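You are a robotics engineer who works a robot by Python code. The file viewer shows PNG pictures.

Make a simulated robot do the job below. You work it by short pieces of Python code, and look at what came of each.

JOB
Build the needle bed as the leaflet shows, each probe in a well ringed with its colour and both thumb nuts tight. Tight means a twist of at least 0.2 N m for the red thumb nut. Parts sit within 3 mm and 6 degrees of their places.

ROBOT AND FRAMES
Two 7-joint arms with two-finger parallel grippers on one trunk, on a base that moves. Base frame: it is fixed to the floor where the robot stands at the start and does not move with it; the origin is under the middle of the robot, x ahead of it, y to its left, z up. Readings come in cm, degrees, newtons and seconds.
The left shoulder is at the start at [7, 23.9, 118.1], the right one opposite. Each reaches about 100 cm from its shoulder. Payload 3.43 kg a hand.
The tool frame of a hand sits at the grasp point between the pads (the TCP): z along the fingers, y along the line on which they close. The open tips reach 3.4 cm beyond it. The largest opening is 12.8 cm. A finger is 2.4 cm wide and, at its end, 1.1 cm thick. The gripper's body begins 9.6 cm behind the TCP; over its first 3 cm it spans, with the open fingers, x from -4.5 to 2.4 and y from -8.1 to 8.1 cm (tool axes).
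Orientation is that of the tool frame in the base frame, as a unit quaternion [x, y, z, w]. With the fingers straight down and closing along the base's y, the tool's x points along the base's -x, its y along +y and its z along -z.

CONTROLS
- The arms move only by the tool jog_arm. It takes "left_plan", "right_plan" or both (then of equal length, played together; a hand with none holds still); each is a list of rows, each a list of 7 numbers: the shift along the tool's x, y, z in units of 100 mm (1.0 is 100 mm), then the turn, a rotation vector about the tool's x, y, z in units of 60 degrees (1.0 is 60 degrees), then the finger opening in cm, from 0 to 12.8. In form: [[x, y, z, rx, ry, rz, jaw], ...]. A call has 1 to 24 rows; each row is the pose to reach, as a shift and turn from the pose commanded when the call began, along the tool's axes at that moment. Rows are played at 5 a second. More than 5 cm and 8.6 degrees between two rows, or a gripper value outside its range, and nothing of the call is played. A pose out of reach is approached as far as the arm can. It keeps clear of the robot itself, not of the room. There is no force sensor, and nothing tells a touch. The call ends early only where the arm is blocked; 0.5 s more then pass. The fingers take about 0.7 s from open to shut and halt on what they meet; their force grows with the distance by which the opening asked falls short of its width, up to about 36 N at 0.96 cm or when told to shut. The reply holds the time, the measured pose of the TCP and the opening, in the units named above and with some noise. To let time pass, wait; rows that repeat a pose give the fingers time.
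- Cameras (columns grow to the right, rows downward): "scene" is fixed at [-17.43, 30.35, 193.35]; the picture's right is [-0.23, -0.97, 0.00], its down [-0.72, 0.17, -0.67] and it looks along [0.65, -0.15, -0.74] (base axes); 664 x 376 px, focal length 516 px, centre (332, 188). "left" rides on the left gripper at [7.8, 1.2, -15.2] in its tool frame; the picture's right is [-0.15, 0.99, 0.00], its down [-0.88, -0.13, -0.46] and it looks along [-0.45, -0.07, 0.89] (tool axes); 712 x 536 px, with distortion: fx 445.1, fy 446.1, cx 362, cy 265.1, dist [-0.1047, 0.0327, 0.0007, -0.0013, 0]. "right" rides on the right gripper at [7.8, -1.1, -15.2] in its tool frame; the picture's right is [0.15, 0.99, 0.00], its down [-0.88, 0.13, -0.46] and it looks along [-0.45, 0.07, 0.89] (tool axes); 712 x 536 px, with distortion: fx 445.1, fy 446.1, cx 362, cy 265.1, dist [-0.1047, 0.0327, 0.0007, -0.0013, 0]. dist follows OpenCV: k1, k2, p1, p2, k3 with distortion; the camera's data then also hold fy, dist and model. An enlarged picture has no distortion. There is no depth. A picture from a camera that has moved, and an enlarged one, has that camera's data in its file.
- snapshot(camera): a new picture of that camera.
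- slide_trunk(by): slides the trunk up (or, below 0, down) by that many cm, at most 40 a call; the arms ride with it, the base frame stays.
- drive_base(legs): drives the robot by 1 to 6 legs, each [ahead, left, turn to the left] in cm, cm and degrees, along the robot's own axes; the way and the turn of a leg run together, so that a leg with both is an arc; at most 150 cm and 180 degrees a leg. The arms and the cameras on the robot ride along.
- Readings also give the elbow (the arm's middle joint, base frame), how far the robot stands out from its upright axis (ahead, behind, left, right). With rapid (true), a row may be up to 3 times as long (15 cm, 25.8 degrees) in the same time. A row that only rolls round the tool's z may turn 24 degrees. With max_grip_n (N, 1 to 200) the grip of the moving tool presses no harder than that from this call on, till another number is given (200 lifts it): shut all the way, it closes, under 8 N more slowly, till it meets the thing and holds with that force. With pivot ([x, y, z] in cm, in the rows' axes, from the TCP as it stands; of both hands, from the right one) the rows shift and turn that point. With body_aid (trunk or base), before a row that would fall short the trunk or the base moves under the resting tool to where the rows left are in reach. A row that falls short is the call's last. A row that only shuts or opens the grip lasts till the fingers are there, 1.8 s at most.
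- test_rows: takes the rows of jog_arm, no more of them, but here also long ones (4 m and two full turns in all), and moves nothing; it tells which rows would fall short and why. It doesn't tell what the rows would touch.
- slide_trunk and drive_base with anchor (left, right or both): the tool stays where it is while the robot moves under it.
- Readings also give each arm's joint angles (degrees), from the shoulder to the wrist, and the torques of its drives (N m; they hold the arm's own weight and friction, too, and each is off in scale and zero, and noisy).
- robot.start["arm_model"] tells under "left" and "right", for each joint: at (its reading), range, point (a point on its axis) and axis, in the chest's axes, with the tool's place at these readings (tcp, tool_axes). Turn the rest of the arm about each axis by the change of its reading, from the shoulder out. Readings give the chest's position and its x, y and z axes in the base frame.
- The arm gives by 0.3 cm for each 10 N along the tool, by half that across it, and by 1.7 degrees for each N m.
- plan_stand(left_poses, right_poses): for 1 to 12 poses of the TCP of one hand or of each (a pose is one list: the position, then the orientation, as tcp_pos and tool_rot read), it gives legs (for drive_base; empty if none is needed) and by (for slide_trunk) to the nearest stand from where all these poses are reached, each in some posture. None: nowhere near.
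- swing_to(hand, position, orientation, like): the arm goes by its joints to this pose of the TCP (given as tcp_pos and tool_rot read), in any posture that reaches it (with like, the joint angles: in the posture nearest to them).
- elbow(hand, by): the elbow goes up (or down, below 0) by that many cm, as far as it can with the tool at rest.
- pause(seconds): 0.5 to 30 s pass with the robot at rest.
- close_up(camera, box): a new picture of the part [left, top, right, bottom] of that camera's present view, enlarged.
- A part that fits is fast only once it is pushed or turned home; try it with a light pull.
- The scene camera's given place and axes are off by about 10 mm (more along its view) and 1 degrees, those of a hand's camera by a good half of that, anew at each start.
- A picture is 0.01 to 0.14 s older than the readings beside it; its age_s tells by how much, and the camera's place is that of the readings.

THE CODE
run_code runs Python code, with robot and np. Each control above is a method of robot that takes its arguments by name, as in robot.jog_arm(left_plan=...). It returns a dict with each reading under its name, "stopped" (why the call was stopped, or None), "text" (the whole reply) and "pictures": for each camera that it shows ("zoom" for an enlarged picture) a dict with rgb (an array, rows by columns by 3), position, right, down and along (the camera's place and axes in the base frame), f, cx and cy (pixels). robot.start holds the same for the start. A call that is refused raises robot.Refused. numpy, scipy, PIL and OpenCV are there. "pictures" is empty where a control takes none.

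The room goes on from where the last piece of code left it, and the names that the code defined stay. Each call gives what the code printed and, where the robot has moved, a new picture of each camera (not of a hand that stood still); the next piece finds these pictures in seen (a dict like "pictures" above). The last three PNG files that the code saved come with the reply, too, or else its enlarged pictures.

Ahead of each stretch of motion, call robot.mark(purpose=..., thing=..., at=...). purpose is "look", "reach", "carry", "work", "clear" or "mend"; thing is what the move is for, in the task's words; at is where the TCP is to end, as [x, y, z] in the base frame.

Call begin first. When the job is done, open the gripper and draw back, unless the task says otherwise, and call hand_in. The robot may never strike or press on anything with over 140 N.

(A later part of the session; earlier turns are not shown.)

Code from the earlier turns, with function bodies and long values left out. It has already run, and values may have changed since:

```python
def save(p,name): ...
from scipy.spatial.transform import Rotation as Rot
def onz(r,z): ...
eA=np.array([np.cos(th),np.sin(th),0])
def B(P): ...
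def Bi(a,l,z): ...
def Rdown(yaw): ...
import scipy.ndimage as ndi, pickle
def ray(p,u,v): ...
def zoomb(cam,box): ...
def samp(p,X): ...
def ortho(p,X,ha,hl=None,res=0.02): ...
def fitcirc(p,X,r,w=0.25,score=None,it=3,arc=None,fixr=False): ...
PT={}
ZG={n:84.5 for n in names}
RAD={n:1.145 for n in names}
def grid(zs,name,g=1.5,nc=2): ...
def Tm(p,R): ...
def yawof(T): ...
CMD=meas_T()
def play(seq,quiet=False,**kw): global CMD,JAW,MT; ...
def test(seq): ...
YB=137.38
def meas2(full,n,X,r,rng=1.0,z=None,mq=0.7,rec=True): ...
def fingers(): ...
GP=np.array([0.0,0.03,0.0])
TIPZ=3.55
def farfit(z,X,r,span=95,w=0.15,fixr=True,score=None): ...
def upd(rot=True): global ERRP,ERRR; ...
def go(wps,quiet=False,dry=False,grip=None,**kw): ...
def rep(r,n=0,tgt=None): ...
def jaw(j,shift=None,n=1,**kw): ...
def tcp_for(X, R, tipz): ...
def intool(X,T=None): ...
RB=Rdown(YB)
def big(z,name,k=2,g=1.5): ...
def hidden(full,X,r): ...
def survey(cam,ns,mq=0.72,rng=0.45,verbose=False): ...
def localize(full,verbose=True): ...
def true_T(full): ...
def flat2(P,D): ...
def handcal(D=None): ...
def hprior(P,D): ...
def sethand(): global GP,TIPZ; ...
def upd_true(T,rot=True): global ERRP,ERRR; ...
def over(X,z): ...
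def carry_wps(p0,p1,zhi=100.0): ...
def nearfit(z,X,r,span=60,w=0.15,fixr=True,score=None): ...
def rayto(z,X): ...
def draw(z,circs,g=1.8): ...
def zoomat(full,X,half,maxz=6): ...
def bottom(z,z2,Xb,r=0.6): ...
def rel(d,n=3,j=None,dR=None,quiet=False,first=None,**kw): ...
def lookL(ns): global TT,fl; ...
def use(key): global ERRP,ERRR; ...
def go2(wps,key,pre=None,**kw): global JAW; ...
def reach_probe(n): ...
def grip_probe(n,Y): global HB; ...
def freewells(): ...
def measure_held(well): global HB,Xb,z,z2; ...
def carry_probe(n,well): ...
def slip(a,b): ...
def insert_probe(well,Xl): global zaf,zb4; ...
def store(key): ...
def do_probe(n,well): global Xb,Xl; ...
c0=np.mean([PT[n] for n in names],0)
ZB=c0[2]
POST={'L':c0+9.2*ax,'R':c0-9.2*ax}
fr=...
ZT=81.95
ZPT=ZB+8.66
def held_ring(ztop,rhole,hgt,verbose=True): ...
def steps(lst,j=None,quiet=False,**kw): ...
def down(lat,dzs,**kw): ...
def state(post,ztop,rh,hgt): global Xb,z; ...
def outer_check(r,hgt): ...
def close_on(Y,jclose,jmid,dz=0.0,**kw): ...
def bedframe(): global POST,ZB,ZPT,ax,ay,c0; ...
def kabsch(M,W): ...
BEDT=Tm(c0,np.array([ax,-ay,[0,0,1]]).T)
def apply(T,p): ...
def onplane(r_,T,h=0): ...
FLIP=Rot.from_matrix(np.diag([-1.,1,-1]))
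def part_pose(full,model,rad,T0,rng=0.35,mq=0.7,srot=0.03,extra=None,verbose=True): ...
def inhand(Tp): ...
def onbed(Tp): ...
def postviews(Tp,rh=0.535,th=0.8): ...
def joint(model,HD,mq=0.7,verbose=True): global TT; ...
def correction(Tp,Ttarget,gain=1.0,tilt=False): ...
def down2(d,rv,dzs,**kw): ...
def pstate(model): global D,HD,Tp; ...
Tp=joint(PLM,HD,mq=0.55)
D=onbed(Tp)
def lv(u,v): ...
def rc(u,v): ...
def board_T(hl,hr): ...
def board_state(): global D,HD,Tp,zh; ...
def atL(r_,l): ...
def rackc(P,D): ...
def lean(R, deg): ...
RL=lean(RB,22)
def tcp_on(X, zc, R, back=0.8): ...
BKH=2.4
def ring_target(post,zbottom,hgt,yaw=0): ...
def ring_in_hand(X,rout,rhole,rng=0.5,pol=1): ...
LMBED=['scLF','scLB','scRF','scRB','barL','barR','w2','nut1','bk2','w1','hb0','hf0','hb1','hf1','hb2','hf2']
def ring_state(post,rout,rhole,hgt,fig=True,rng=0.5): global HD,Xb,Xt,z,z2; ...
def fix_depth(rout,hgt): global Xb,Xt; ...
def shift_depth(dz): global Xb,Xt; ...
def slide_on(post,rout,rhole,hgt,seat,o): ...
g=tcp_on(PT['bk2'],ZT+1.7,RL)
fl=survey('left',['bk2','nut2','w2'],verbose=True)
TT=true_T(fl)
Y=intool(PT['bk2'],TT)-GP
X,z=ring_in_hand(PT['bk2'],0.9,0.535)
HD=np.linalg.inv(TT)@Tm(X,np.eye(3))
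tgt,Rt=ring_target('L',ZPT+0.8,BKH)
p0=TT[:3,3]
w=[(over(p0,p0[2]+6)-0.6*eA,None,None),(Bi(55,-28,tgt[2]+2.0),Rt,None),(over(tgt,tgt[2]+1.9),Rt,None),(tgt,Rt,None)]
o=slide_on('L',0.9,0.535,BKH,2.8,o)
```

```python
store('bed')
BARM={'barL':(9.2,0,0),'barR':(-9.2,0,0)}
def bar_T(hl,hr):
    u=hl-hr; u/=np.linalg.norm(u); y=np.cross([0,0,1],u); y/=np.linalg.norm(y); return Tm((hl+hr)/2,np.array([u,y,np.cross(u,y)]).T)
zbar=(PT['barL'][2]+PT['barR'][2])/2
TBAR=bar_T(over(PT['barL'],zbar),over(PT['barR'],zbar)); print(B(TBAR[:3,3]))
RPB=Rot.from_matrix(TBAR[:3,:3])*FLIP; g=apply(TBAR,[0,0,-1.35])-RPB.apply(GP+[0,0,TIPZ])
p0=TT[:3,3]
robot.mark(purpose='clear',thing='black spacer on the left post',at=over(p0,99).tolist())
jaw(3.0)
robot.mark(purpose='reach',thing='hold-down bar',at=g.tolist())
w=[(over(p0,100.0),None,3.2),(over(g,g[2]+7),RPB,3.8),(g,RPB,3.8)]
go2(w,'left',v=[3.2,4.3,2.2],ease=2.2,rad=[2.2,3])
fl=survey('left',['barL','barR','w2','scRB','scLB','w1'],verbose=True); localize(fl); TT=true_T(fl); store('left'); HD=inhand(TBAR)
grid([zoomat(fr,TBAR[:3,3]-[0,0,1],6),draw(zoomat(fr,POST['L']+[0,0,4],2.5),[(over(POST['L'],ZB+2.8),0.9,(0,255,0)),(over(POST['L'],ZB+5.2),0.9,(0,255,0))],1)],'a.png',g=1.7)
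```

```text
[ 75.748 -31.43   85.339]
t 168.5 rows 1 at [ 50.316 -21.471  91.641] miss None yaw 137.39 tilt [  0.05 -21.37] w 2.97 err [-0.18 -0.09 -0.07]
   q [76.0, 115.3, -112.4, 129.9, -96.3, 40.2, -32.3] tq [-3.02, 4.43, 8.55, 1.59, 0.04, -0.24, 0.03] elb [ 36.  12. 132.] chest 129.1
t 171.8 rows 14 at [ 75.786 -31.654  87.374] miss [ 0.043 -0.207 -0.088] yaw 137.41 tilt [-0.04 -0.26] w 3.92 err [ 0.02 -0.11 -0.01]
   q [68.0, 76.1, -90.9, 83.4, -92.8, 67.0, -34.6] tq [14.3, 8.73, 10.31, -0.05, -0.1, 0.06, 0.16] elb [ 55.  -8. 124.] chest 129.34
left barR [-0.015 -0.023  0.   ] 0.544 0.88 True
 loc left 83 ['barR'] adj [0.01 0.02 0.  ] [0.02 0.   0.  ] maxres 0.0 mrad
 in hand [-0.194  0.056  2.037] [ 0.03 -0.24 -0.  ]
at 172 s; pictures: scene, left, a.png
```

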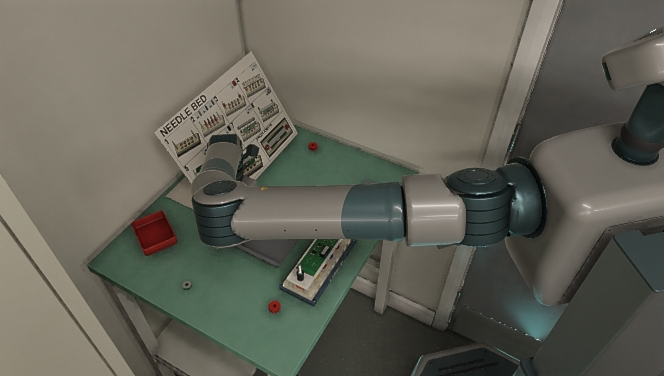

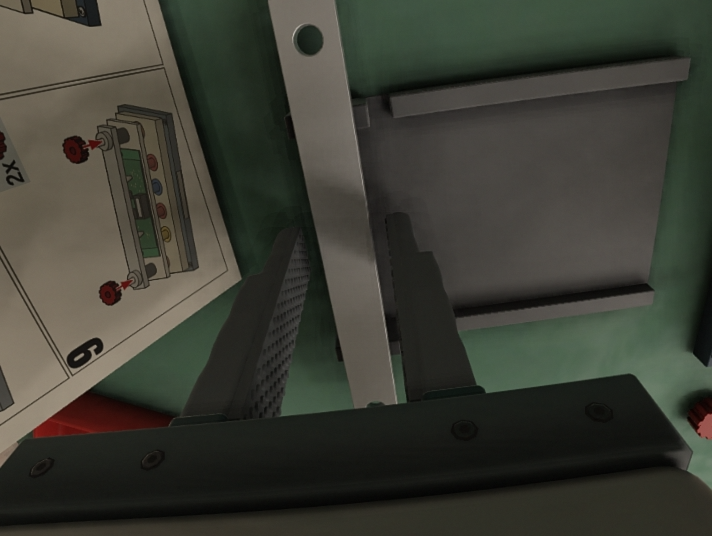

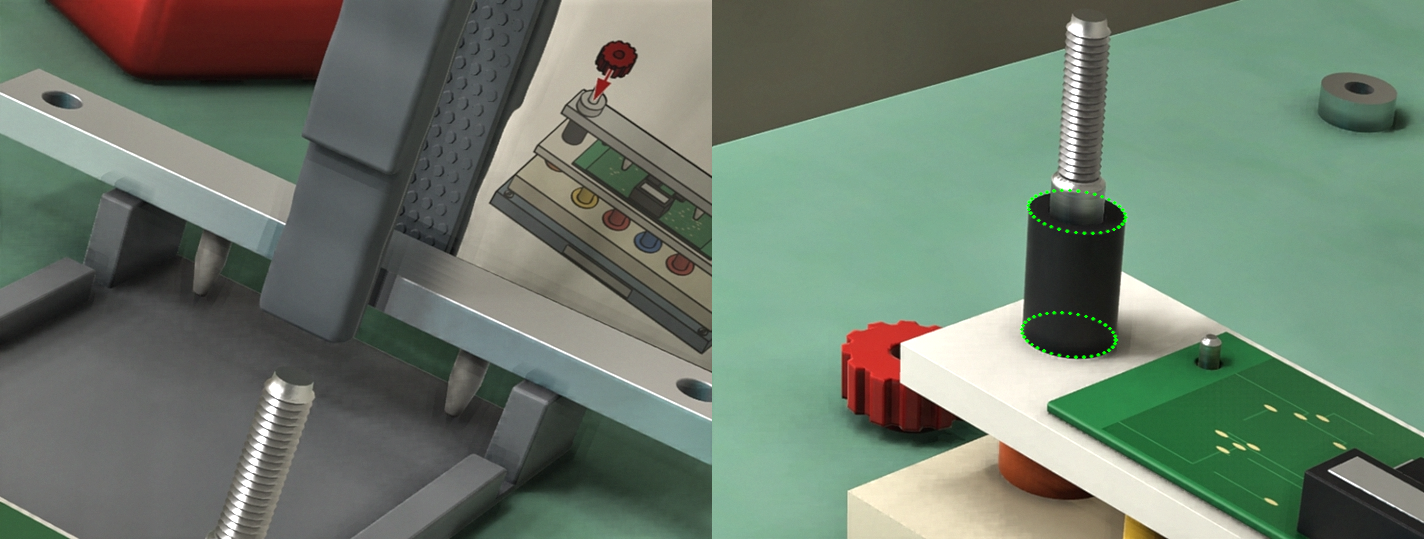

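```python
jaw(1.2)
LMBED=[n for n in LMBED if not n.startswith('bar')]
lookL(['barR']); HD=inhand(TBAR)
def bar_edges(Tp):
    """top edges of the held bar in the left picture: y offset and yaw in the bar's frame"""
    xs=np.r_[np.arange(-7.5,-2,0.5),np.arange(2.5,7,0.5)]; out=[]
    for xc in (-6,-3.5,4.5):
        z=zoomat(fl,apply(Tp,[xc,0,0]),2.0)
        for x in xc+np.arange(-1.2,1.21,0.3):
            for s in (-1,1):
                yy=s*np.linspace(0.95,1.4,91); I=np.mean([samp(z,apply(Tp,np.c_[0*yy+x+dx,yy,0*yy])) for dx in (-.05,0,.05)],0)
                gq=np.linalg.norm(ndi.gaussian_filter1d(I,2,axis=0,order=1),axis=1); out.append((x,s,yy[gq.argmax()]))
    out=np.array(out); return out
e=bar_edges(TBAR)
for s in (-1,1): print(s,e[e[:,1]==s][:,2].round(2))
BRT=1.0
Tt=BEDT@Tm([0,0,8.66+0.8+BRT],np.eye(3))@np.linalg.inv(HD); tgt=Tt[:3,3]; Rt=Rot.from_matrix(Tt[:3,:3])
robot.mark(purpose='carry',thing='hold-down bar onto the posts',at=(tgt-[0,0,4.26]).tolist())
p0=TT[:3,3]
w=[(over(p0,p0[2]+7),None,None),(Bi(57,B(tgt)[1],tgt[2]+2.0),Rt,None),(over(tgt,tgt[2]+1.8),Rt,None),(tgt,Rt,None)]
go2(w,'bed',v=[2.4,3.8,3,1.4],ease=2.5,rad=[3,3,1.5])
def bar_state():
    global Tp,D,HD
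    lookL(LMBED); Tp=TT@HD
    X=apply(Tp,BARM['barR']); zh=zoomat(fl,X,1.3); X2,r_,q=fitcirc(zh,X,0.545,w=0.15); print(' near hole in grip',apply(np.linalg.inv(Tp),X2)-BARM['barR'],round(r_,3),round(q,2))
    Tp=joint(BARM,HD,mq=0.55) if True else Tp; D=onbed(Tp)
    grid(postviews(Tp),'a.png',g=1)
bar_state()
```

```text
t 172.3 rows 1 at [ 75.813 -31.686  87.352] miss None yaw 137.42 tilt [-0.09 -0.27] w 2.32 err [ 0.05 -0.14 -0.04]
   q [68.0, 76.0, -90.9, 83.2, -92.7, 67.1, -34.7] tq [13.46, 7.41, 10.04, 0.01, -0.14, 0.03, 0.04] elb [ 55.  -8. 124.] chest 129.35
 loc left 84 ['barR'] adj [-0.07  0.02 -0.01] [-0.03  0.06 -0.  ] maxres 0.02 mrad
 in hand [-0.218 -0.029  2.005] [ 0.16 -0.24  0.  ]
-1 [-1.18 -1.18 -1.18 -1.18 -1.18 -1.18 -1.17 -1.17 -1.17 -1.17 -1.17 -1.17 -1.17 -1.17 -1.17 -1.17 -1.17 -1.17 -1.15 -1.15 -1.15 -1.15 -1.15 -1.15 -1.15 -1.15
 -1.15]
1 [1.25 1.19 1.19 1.19 1.19 1.19 1.19 1.2  1.2  1.2  1.2  1.2  1.2  1.2  1.2  1.2  1.2  1.21 1.3  1.28 1.26 1.25 1.23 1.21 1.19 1.17 1.15]
t 175.5 rows 14 at [ 50.469 -31.65   97.466] miss [0.052 0.065 0.042] yaw 137.23 tilt [ 0.01 -0.25] w 2.32 err [-0.02  0.12  0.16]
   q [69.1, 92.1, -85.6, 137.6, -101.8, 78.3, 4.3] tq [5.32, 7.58, 8.59, 1.5, -0.25, 0.09, 0.04] elb [ 50.   2. 129.] chest 128.85
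 loc left 85 ['scLF', 'scRB', 'w2'] adj [-0.    0.06 -0.04] [-0.03 -0.04  0.03] maxres 0.91 mrad
 near hole in grip [-0.005 -0.006 -0.   ] 0.545 0.83
 joint ['barL', 'barR'] adj [ 0.02  0.02 -0.02] [-0.04  0.03  0.04] maxres 3.3
 on bed (x left,y front,z) [ 0.086 -0.06  10.476] rot [-0.12  0.01 -0.15]
at 176 s; pictures: scene, left, a.png
```

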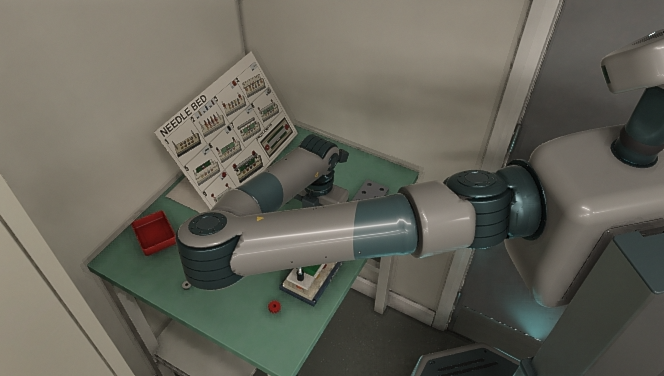

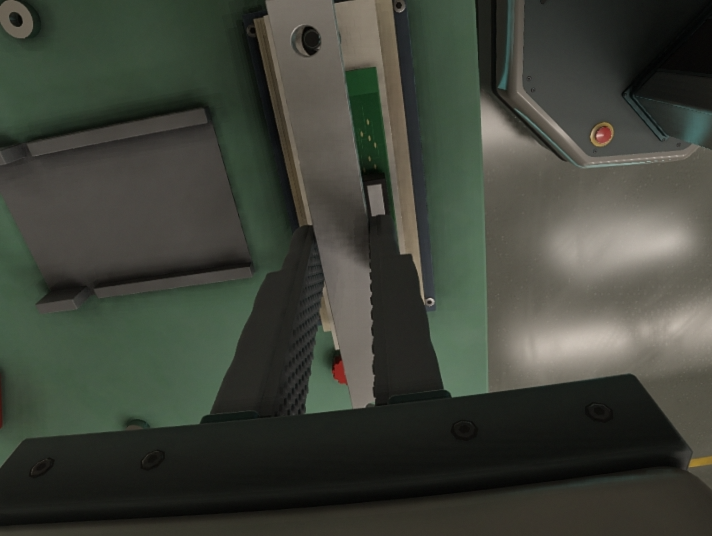

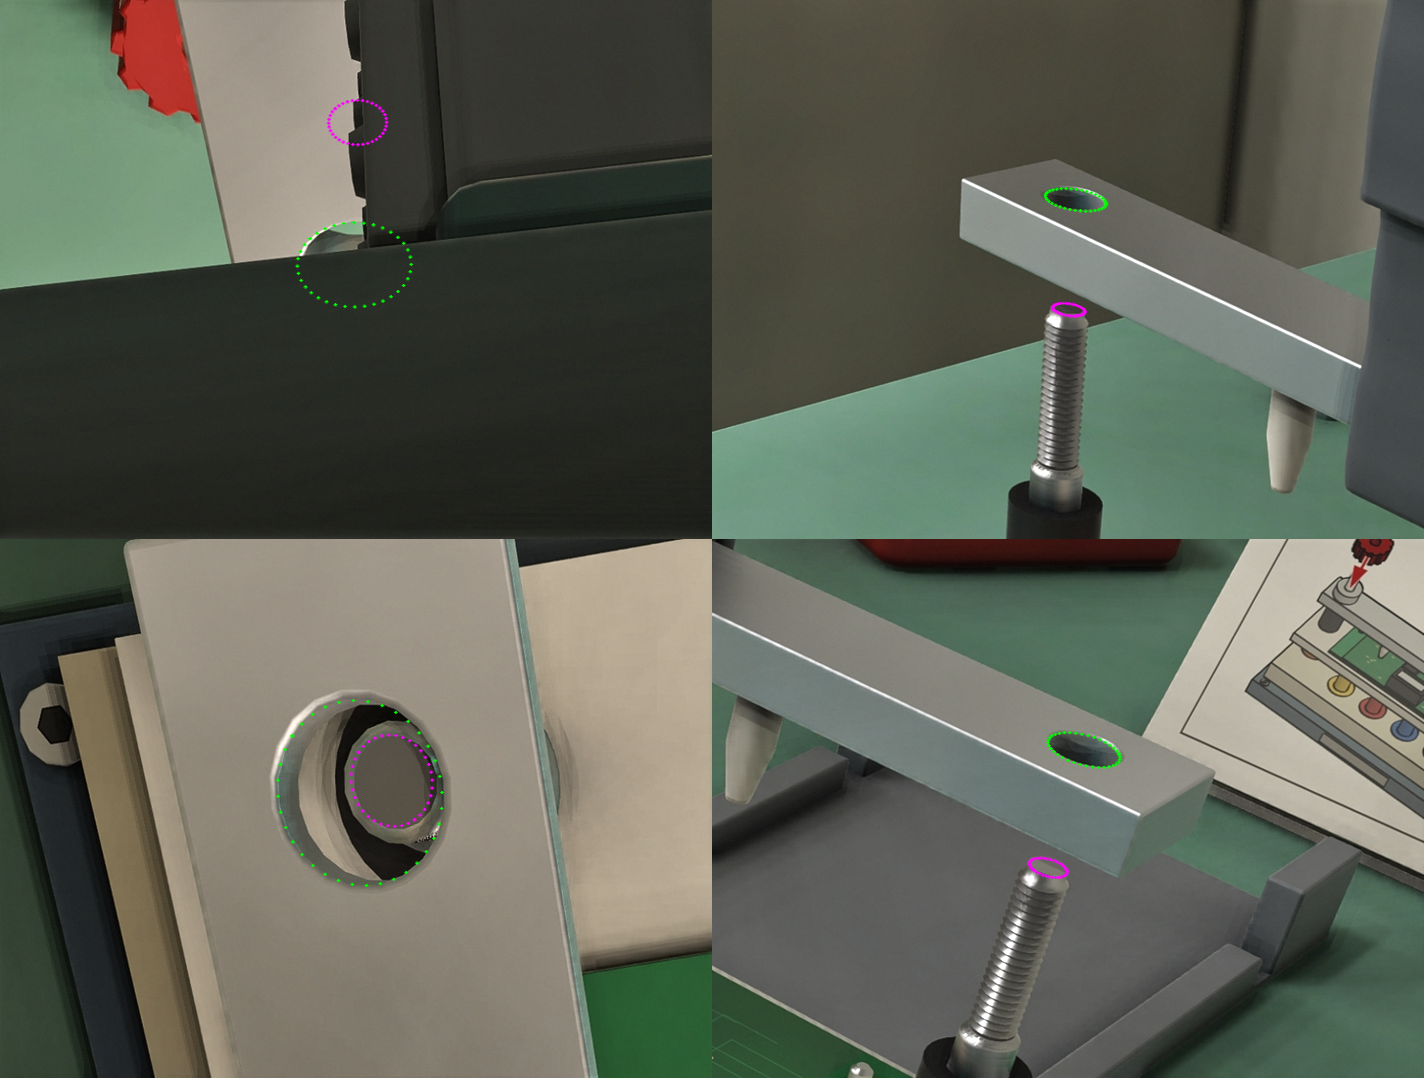

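```python
HD=HD@Tm([0,0.02,0],Rot.from_euler('z',0.12,degrees=True)); Tp=TT@HD
d,rv=correction(Tp,BEDT,0.8); h=D[2,3]-BRT-8.66
down2(d,rv,[0.15,0.6*h,h+0.15,h+1.2,h+2.1,h+2.45])
bar_state()
assert D[2,3]<7.45
d,rv=correction(Tp,BEDT,0.8); h=D[2,3]-BRT-5.2+0.08
down2(d,rv,[0.1*h,0.35*h,0.65*h,0.9*h,h])
bar_state()
save(np.clip(zoomat(fr,c0+[0,0,4.5],6)['rgb']*1.7,0,255).astype(np.uint8),'b.png')
```

```text
t 177.2 rows 6 at [ 50.523 -31.817  94.078] miss None yaw 137.34 tilt [-0.13 -0.29] w 2.32 err [0.07 0.03 0.04]
   q [65.5, 90.4, -88.2, 136.0, -106.7, 74.1, 5.5] tq [6.34, 7.37, 8.76, 1.56, -0.27, 0.25, 0.08] elb [ 50.   1. 128.] chest 128.85
 loc left 86 ['scLF', 'scRB', 'nut1'] adj [-0.03  0.03 -0.06] [0.07 0.05 0.01] maxres 0.16 mrad
 near hole in grip [-0.042 -0.021  0.   ] 0.529 0.6
 joint ['barL'] adj [-0.01  0.03 -0.05] [0.04 0.08 0.01] maxres 1.4
 on bed (x left,y front,z) [-0.045 -0.072  7.077] rot [ 0.   -0.04  0.04]
t 178.4 rows 5 at [ 50.498 -31.75   93.127] miss None yaw 137.25 tilt [ 0.01 -0.17] w 2.32 err [0.1  0.06 0.04]
   q [64.4, 90.0, -88.9, 135.8, -108.2, 73.1, 6.0] tq [6.33, 8.32, 8.03, 3.49, 0.25, -0.1, 0.09] elb [ 51.   1. 128.] chest 128.85
 loc left 87 ['scLF', 'scRB'] adj [-0.06  0.04 -0.05] [-0.04  0.06  0.08] maxres 0.04 mrad
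 near hole in grip [ 0.007  0.005 -0.   ] 0.499 0.64
 joint ['barR'] adj [-0.03  0.1  -0.01] [-0.18  0.03  0.07] maxres 1.8
 on bed (x left,y front,z) [0.036 0.017 6.136] rot [-0.02  0.03  0.02]
at 178 s; pictures: scene, left, a.png, b.png
```

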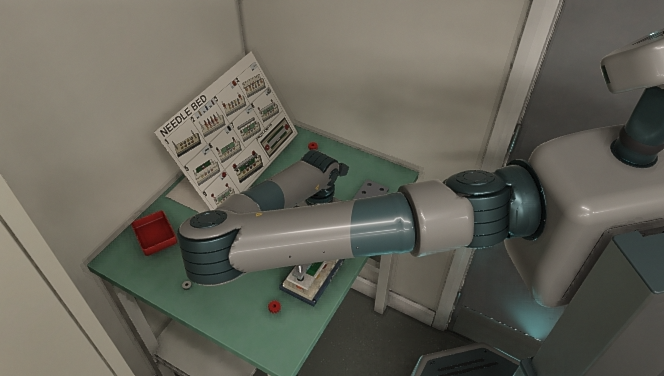

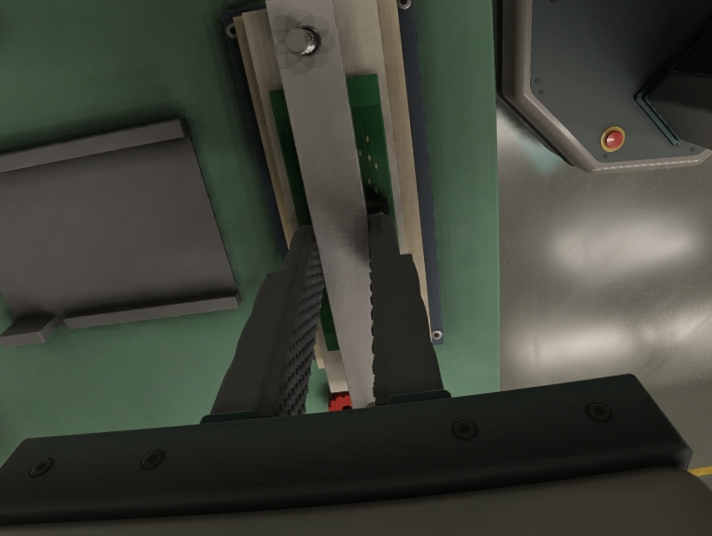

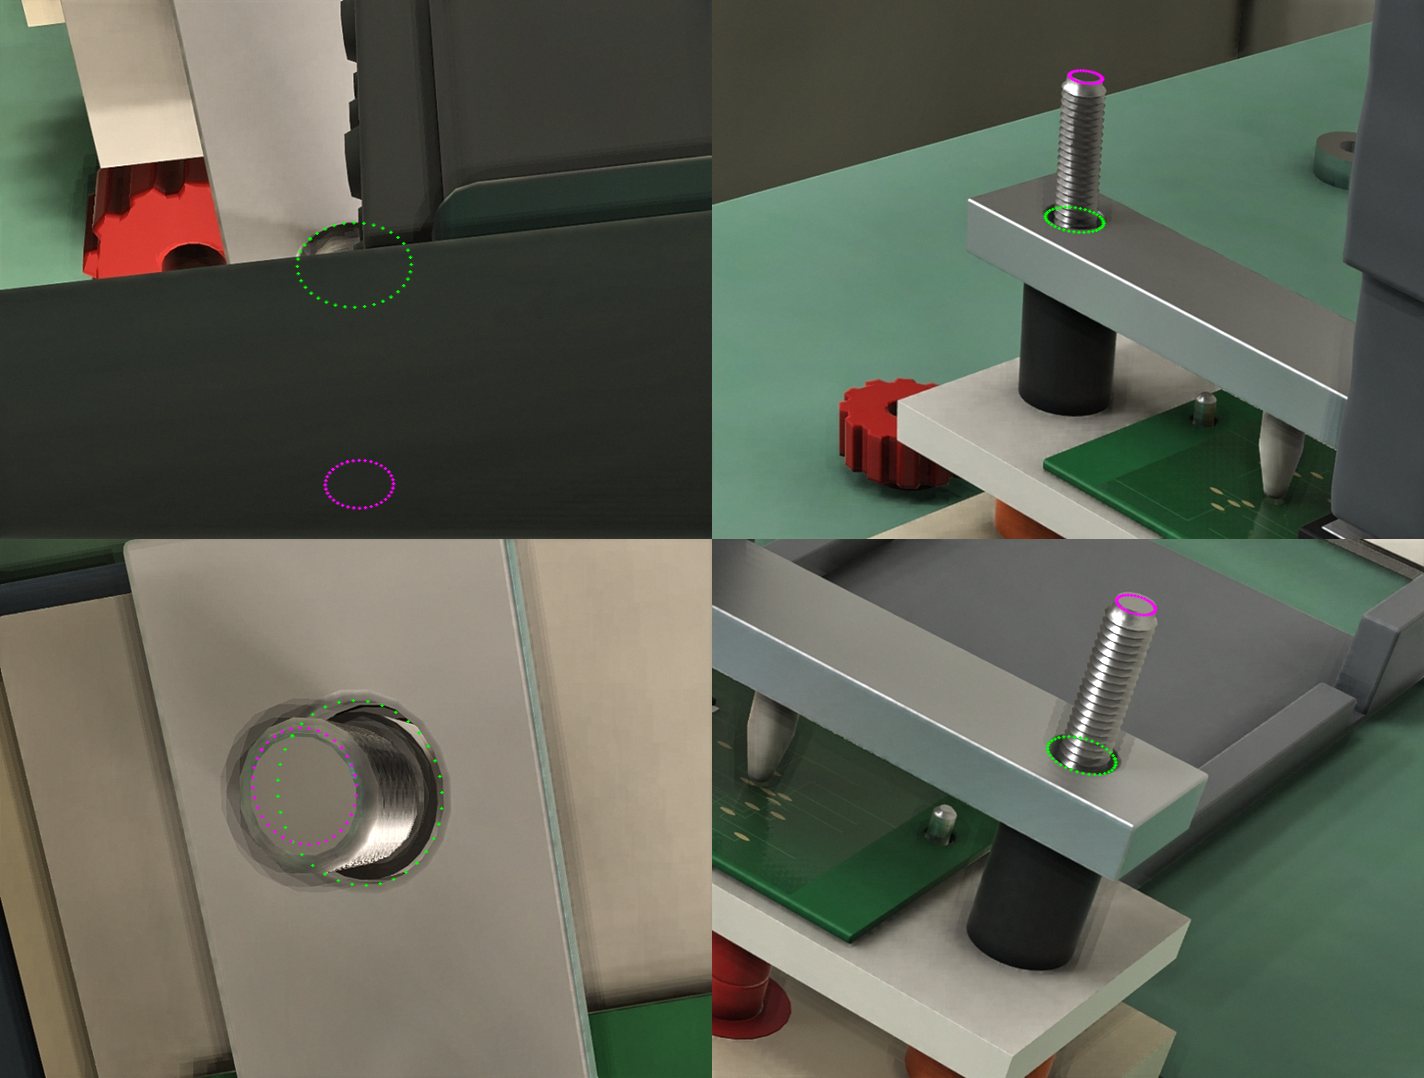

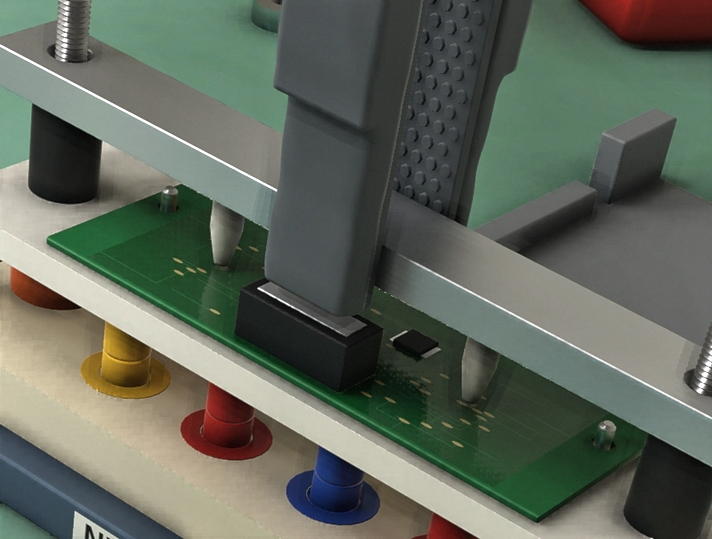

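```python
store('bed')
WH=0.8; ZT=PT['w2'][2]-WH
p0=TT[:3,3]; g=tcp_for(PT['w2'],RB,ZT+0.4)
robot.mark(purpose='clear',thing='hold-down bar on the spacers',at=over(p0,98).tolist())
jaw(3.6)
robot.mark(purpose='reach',thing='washer',at=g.tolist())
w=[(over(p0,98.6),None,3.6),(Bi(60,-38.5,98),RB,3.4),(over(g,g[2]+6),RB,3.4),(g,RB,3.4)]
go2(w,'rack',v=[3,4.3,4,2.0],ease=2.2,rad=[2.2,3,3])
lookL(['w2','scRB','scRF','hb0','hb1','hf0']); store('rack'); print(intool(PT['w2'],TT)-GP)
z=zoomat(fl,PT['w2'],1.8); X,r_,q=farfit(z,PT['w2'],1.0,fixr=False,span=120); print(r_,q)
z2=zoomat(fr,PT['w2'],2.0); Tq=TT
cs=[(apply(TT,GP+[0,s*1.79,TIPZ]),0.05,(255,0,0)) for s in (1,-1)]+[(PT['w2']-[0,0,0.8],1.0,(0,255,0))]
grid([draw(z,cs,2),draw(z2,cs,2)]+[draw(zoomat(fr,over(POST[k],ZB+6.2),2),[(over(POST[k],ZB+6.2),0.545,(0,255,0))],1.6) for k in 'LR'],'a.png',g=1)
```

```text
t 179.1 rows 1 at [ 50.417 -31.78   93.241] miss None yaw 137.55 tilt [-0.08 -0.21] w 3.64 err [0.02 0.03 0.16]
   q [64.4, 89.9, -88.9, 135.7, -108.2, 73.0, 6.4] tq [7.1, 8.24, 9.26, 2.01, 0.01, 0.27, 0.07] elb [ 50.   0. 128.] chest 128.85
t 182.1 rows 13 at [ 70.145 -45.484  85.746] miss [ 0.086 -0.038 -0.089] yaw 137.51 tilt [-0.21  0.  ] w 3.46 err [0.   0.05 0.07]
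   q [64.6, 63.9, -84.3, 88.1, -100.9, 72.6, -16.9] tq [17.94, 7.65, 10.59, 0.44, -0.18, 0.11, 0.08] elb [ 57. -16. 120.] chest 129.18
 loc left 88 ['w2', 'scRB'] adj [ 0.04  0.05 -0.16] [ 0.1  -0.17  0.04] maxres 0.07 mrad
[-0.01   0.169  2.82 ]
1.0883721126568553 0.975
at 182 s; pictures: scene, left, a.png
```

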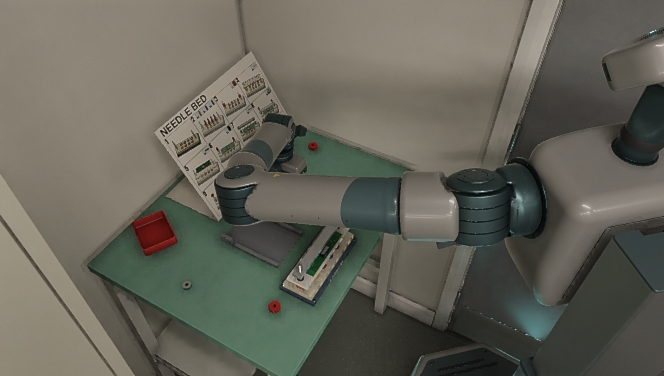

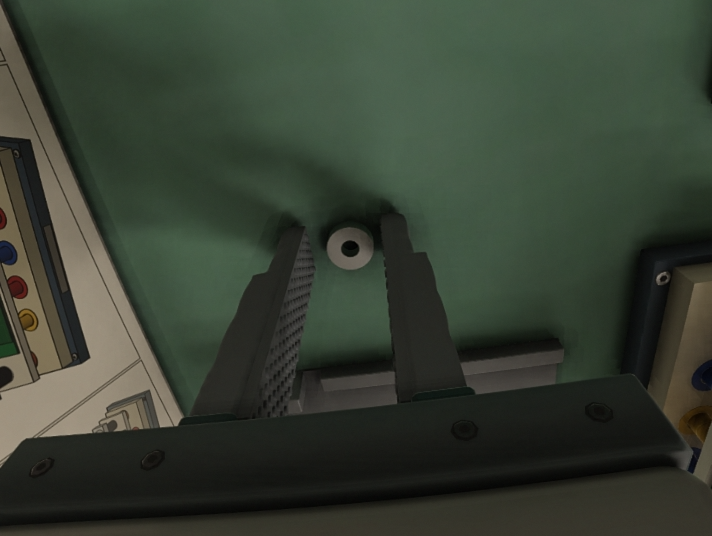

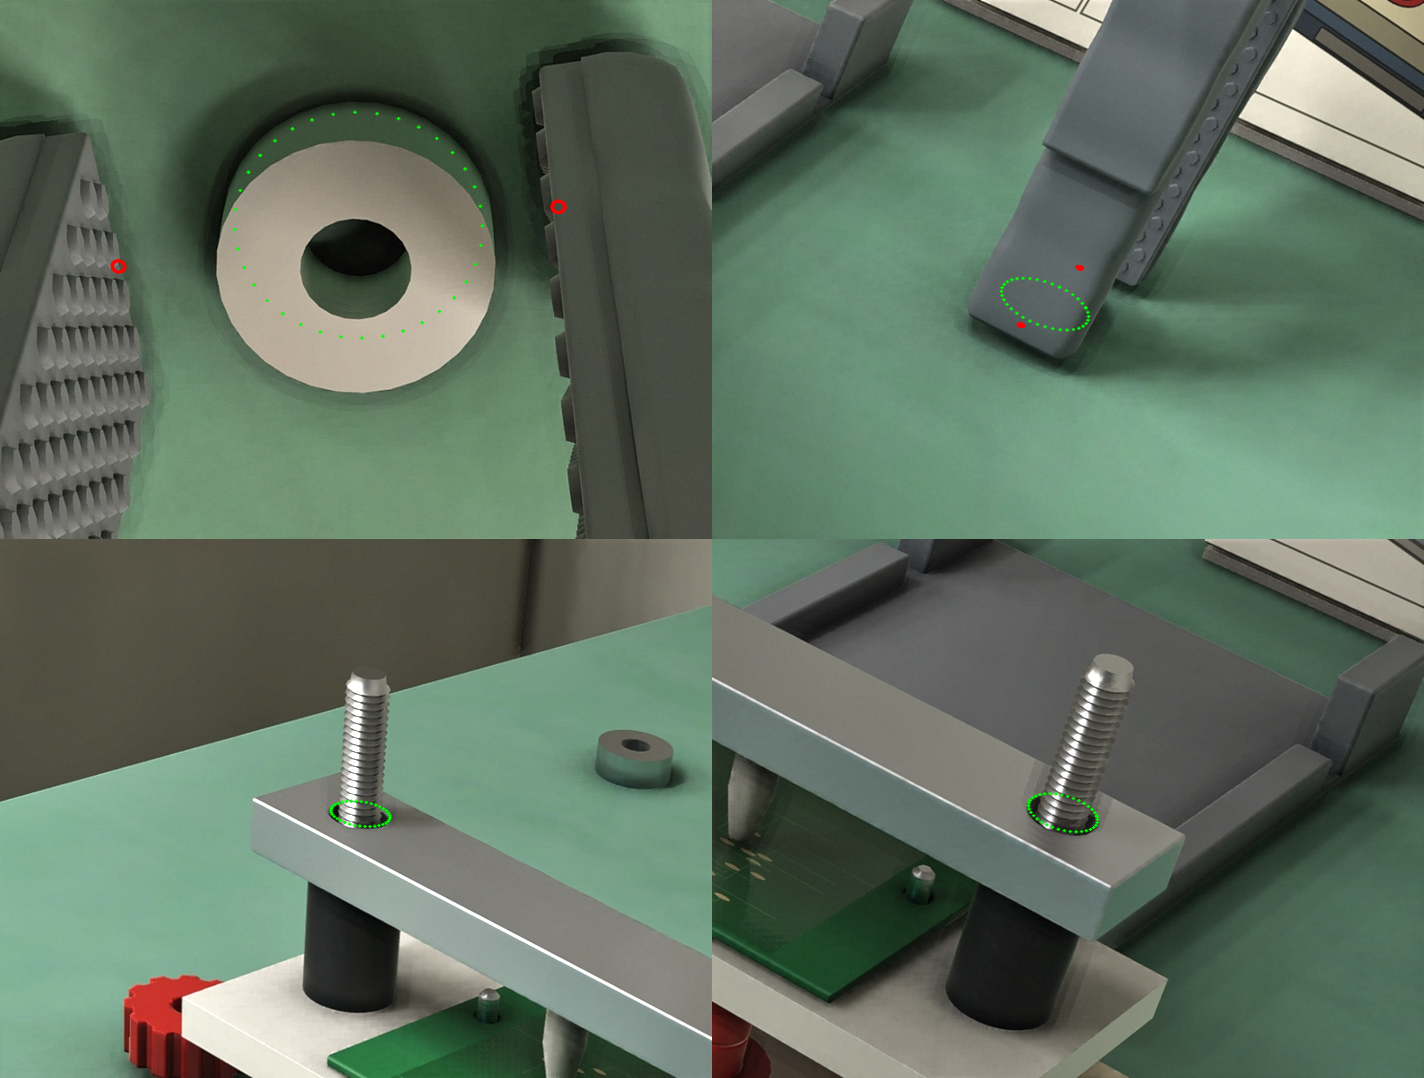

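```python
Y=intool(PT['w2'],TT)-GP
close_on([0,Y[1],0],1.5,2.9,dz=0.06)
lookL(['scRB']); X,z=ring_in_hand(PT['w2'],1.093,0.433); HD=np.linalg.inv(TT)@Tm(X,np.eye(3)); print(HD[:3,3]-GP)
LMBED.remove('w2')
PST='R'; tgt,Rt=ring_target('R',ZPT+0.8,WH)
robot.mark(purpose='carry',thing='washer onto the right post',at=(tgt-[0,0,3.26]).tolist())
p0=TT[:3,3]
w=[(over(p0,p0[2]+6.5),None,None),(Bi(56,-42,tgt[2]+2.0),Rt,None),(over(tgt,tgt[2]+1.9),Rt,None),(tgt,Rt,None)]
go2(w,'bed',v=[2.6,4,3,1.2],ease=2.2,rad=[3,3,1.5])
o=ring_state('R',1.093,0.433,WH,rng=0.4)
```

```text
t 182.8 rows 2 at [ 69.973 -45.655  85.737] miss None yaw 137.49 tilt [-0.1  -0.08] w 2.08 err [ 0.   -0.12  0.12]
   q [64.6, 64.0, -84.3, 88.6, -100.9, 72.7, -16.6] tq [17.96, 8.25, 10.47, 1.41, -0.14, 0.06, 0.08] elb [ 57. -16. 120.] chest 129.17
 loc left 89 ['scRB'] adj [ 0.09  0.07 -0.02] [ 0.11 -0.03 -0.11] maxres 0.03 mrad
 ring: both [0.04 0.   0.  ] hole [ 0.049 -0.001  0.   ] 0.438 1.0 rim [ 0.051 -0.002  0.   ] 1.1 0.83
[-0.124 -0.     2.966]
t 185.6 rows 12 at [ 50.375 -40.789  98.056] miss [-0.085  0.039 -0.128] yaw 137.49 tilt [-0.1   0.06] w 1.51 err [-0.14  0.1  -0.03]
   q [71.5, 77.2, -82.9, 133.7, -100.5, 84.9, 14.5] tq [11.59, 5.16, 8.95, 0.35, -0.2, 0.05, 0.06] elb [ 55.  -8. 125.] chest 129.07
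 loc left 90 ['scLF', 'scRF', 'scRB'] adj [-0.02 -0.03  0.07] [-0.03 -0.06  0.03] maxres 0.22 mrad
 ring: both [-0.24 -0.34  0.  ] hole [-0.273 -0.365  0.   ] 0.4 0.48 rim [-0.243 -0.29   0.   ] 1.06 0.47
 bottom off/height over bed [-0.366 -0.334  9.397] lean [ 0.07 -0.02] in tool [0.21 0.25 2.97]
at 186 s; pictures: scene, left, a.png
```

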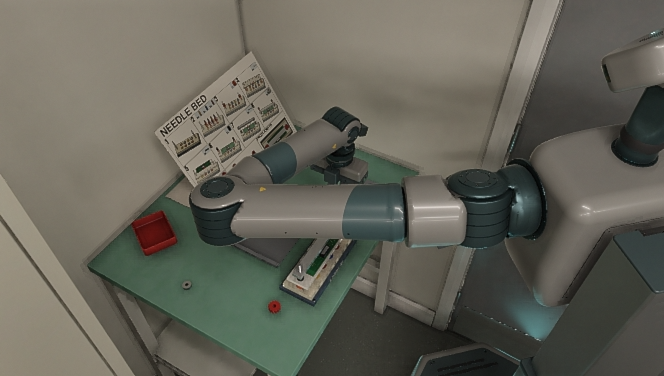

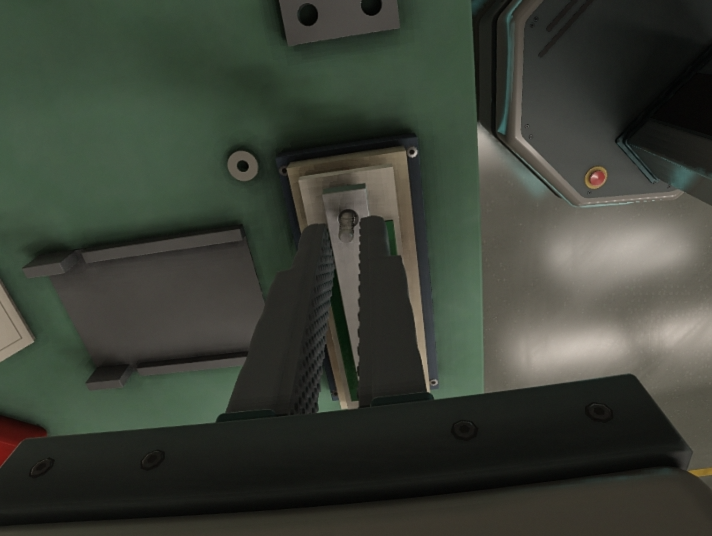

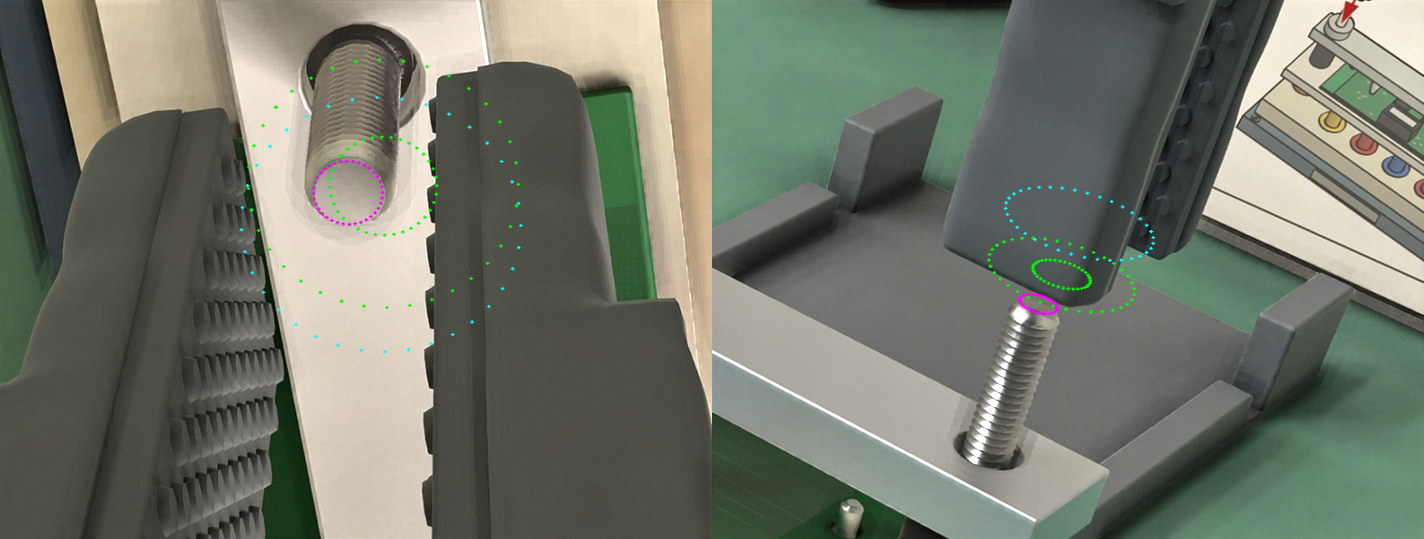

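```python
Xw=onz(ray(fl,243,165),ZT+WH); X,z=ring_in_hand(Xw,1.093,0.433,rng=0.4); print('washer',B(X))
zq=zoomat(fr,X,2.0); X2,r_,q=fitcirc(zq,X,0.433,w=0.2); print(B(X2),r_,q)
PT['w2b']=X; RAD['w2b']=0.433; ZG['w2b']=X[2]
zz=zoomat(fl,X+Bi(0,1.5,0),5.5); O=ortho(zz,over(X,ZT+1.0)+Bi(0,1.5,0),6,7,res=0.02)
im=np.clip(O*1.8,0,255).astype(np.uint8).copy()
print('bed base corner',B(onz(ray(fl,277,156),ZT+1.4)),'tray corner',B(onz(ray(fl,244,226),ZT+1.0)))
grid([im,np.clip(zq['rgb']*1.8,0,255)],'a.png',g=1)
```

```text
ring: both [0.04 0.08 0.  ] hole [0.038 0.078 0.   ] 0.436 1.0 rim [0.037 0.078 0.   ] 1.097 1.0
washer [ 58.011 -42.599  82.762]
[ 58.009 -42.607  82.762] 0.43337409487045936 1.0
bed base corner [ 55.265 -43.062  83.362] tray corner [ 59.047 -38.146  82.962]
at 186 s; pictures: a.png
```

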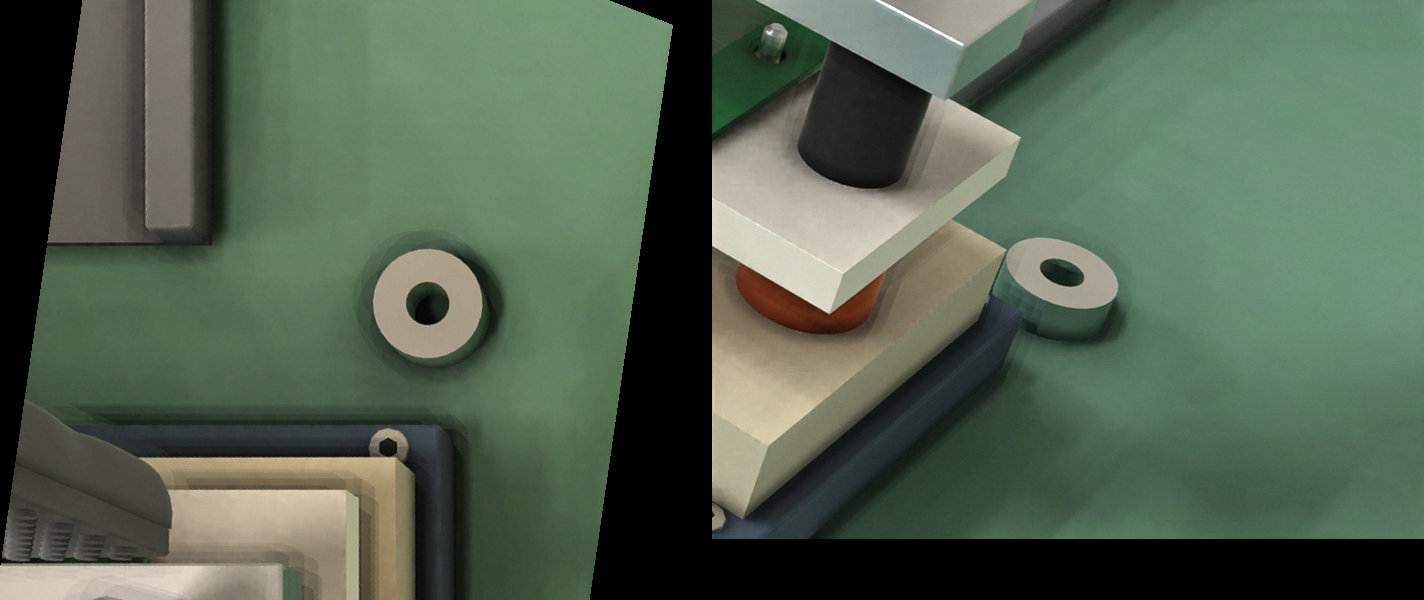

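```python
R227=Rdown(YB+90)
p0=TT[:3,3]; g=tcp_for(PT['w2b'],R227,ZT+0.35)
robot.mark(purpose='mend',thing='fallen washer',at=g.tolist())
w=[(Bi(54.5,-41.8,98.6),Rdown(YB+28),2.4),(over(g,93.5),Rdown(YB+74),3.4),(over(g,g[2]+3.5),R227,3.4),(g,R227,3.4)]
seq=go2(w,'bed',v=[3,3,3,1.6],w=8.3,ease=2.0,rad=[2,2.5,1.5],dry=True)
print(np.array([np.r_[B(apply(T,[0,0,3.47])),yawof(T)] for T,j in seq]))
go2(w,'bed',v=[3,3,3,1.6],w=8.3,ease=2.0,rad=[2,2.5,1.5])
lookL(['w2b','scRB','hb0','hb1','hf0','hf1']); store('back'); print(intool(PT['w2b'],TT)-GP)
X,z=ring_in_hand(PT['w2b'],1.097,0.435)
z2=zoomat(fr,PT['w2b'],2.0)
cs=[(apply(TT,GP+[sx*1.19,s*1.79,TIPZ]),0.02,(255,0,0)) for s in (1,-1) for sx in (1,-1)]+[(PT['w2b']-[0,0,0.8],1.097,(0,255,0))]
grid([draw(z,cs,2),draw(z2,cs,2)],'a.png',g=1)
```

```text
16 rows every row is in reach
[[  50.796  -40.942   94.647  139.517]
 [  51.655  -41.142   94.746  145.311]
 [  52.799  -41.409   94.878  153.037]
 [  53.861  -41.657   94.824  160.762]
 [  54.739  -41.862   94.465  168.487]
 [  55.433  -42.025   93.864  176.213]
 [  56.023  -42.164   93.033 -176.062]
 [  56.597  -42.3     92.166 -168.337]
 [  57.132  -42.426   91.298 -160.611]
 [  57.549  -42.525   90.426 -152.886]
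 [  57.957  -42.621   89.069 -145.161]
 [  58.077  -42.649   87.037 -137.435]
 [  58.077  -42.649   85.193 -132.416]
 [  58.077  -42.649   83.704 -132.416]
 [  58.077  -42.649   82.587 -132.416]
 [  58.077  -42.649   82.215 -132.416]]
t 189.3 rows 16 at [ 57.986 -42.761  85.814] miss [-0.041 -0.158  0.029] yaw -132.5 tilt [-0.17  0.07] w 3.43 err [-0.1  -0.1   0.13]
   q [60.0, 70.9, -85.0, 112.9, -108.5, 72.6, 92.2] tq [13.53, 9.02, 10.39, 1.6, -0.23, 0.09, 0.05] elb [ 56. -11. 121.] chest 128.95
 loc left 91 ['w2b', 'scRB', 'hb0', 'hb1'] adj [ 0.06  0.07 -0.02] [ 0.13 -0.06  0.01] maxres 5.85 mrad
[-0.054 -0.073  3.01 ]
 ring: both [0. 0. 0.] hole [0.01  0.008 0.   ] 0.437 1.0 rim [0.011 0.009 0.   ] 1.099 0.98
at 189 s; pictures: scene, left, a.png
```

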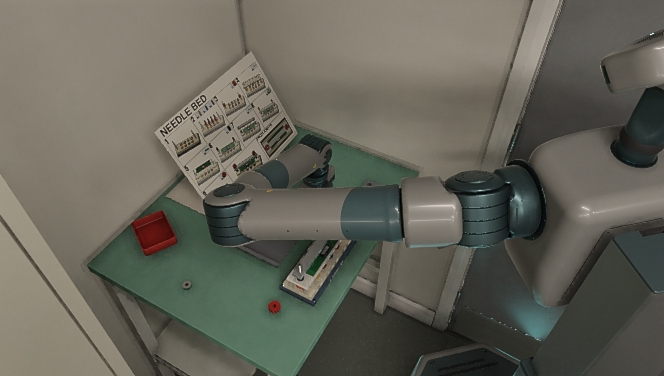

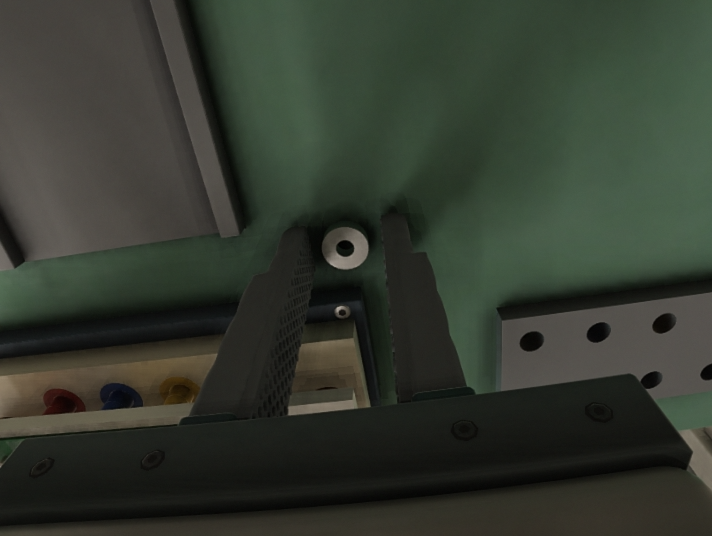

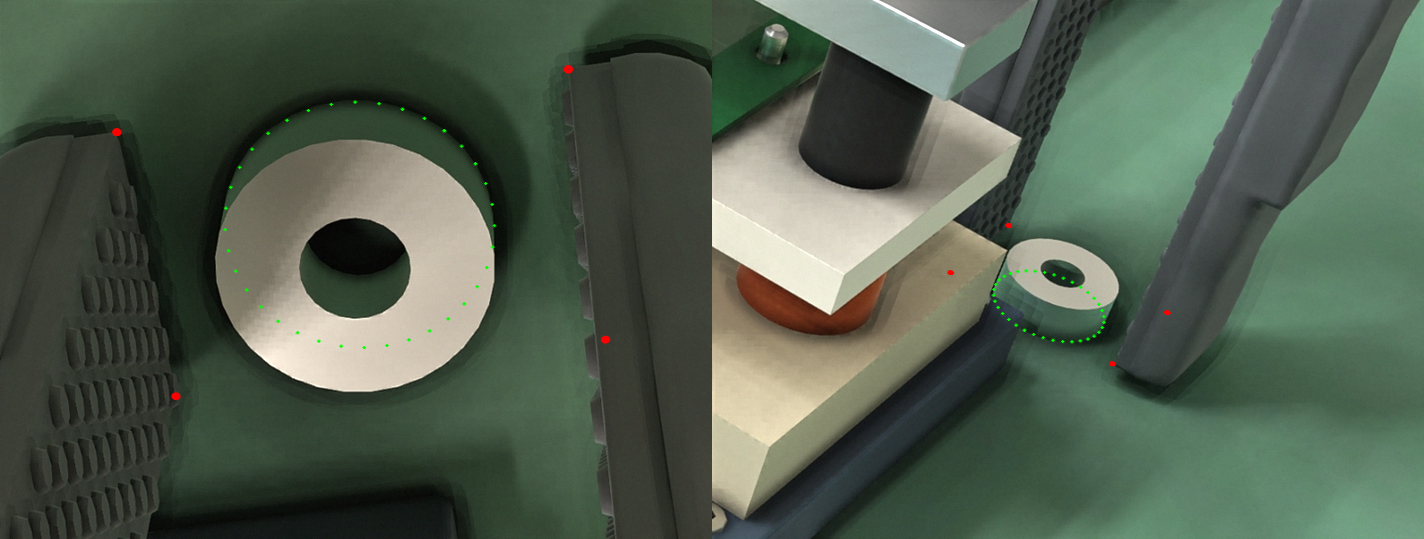

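```python
Y=intool(PT['w2b'],TT)-GP
T1=CMD.copy(); T1[:3,3]+=TT[:3,:3]@np.array([Y[0],Y[1],0.31])
r=play([(T1,3.0),(T1,2.7),(T1,1.5)],quiet=True); rep(r,3)
lookL(['scRB','hb0','hb1']); X,z=ring_in_hand(PT['w2b'],1.097,0.435,rng=0.3); HD=np.linalg.inv(TT)@Tm(X,np.eye(3)); print(HD[:3,3]-GP)
BOX=[286,200,405,289]; zA=zoomb('left',BOX)
robot.mark(purpose='carry',thing='washer onto the right post',at=ring_target('R',ZB+6.2,WH,90)[0].tolist())
down(np.zeros(3),[-0.3,-1.0,-1.7,-2.0])
zB=zoomb('left',BOX); lookL(['scRB','hb0','hb1']); X,z=ring_in_hand((TT@HD)[:3,3],1.097,0.435,rng=0.4); print(intool(X,TT)-GP)
grid([zA,zB,zoomat(fr,X,2.0)],'a.png',g=2)
```

```text
t 190.3 rows 3 at [ 57.998 -42.576  85.559] miss None yaw -132.61 tilt [0.04 0.19] w 2.01 err [-0.03  0.01  0.18]
   q [59.7, 70.7, -85.1, 112.9, -109.1, 72.5, 92.4] tq [12.53, 8.42, 9.31, 1.56, -0.16, -0.21, 0.0] elb [ 56. -11. 120.] chest 128.95
 loc left 92 ['scRB', 'hb0', 'hb1'] adj [ 0.17 -0.02 -0.05] [-0.06 -0.17 -0.31] maxres 0.66 mrad
 ring: both [0.12 0.02 0.  ] hole [0.136 0.014 0.   ] 0.439 1.0 rim [0.136 0.019 0.   ] 1.105 0.74
[-0.046 -0.009  2.737]
t 191.6 rows 4 at [ 57.984 -42.569  87.434] miss None yaw -132.57 tilt [0.1  0.34] w 2.01 err [-0.05  0.02  0.06]
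   q [61.0, 71.7, -84.0, 114.7, -107.7, 74.7, 92.6] tq [14.88, 8.31, 10.22, 1.24, -0.07, 0.25, 0.09] elb [ 56. -10. 121.] chest 128.94
 loc left 93 ['scRB', 'hb0', 'hb1'] adj [0.11 0.01 0.03] [-0.14 -0.12 -0.38] maxres 0.69 mrad
 ring: both [0. 0. 0.] hole [ 0.007 -0.003  0.   ] 0.439 0.96 rim [0.007 0.    0.   ] 1.105 0.76
[-0.041 -0.008  2.737]
at 192 s; pictures: scene, left, a.png
```

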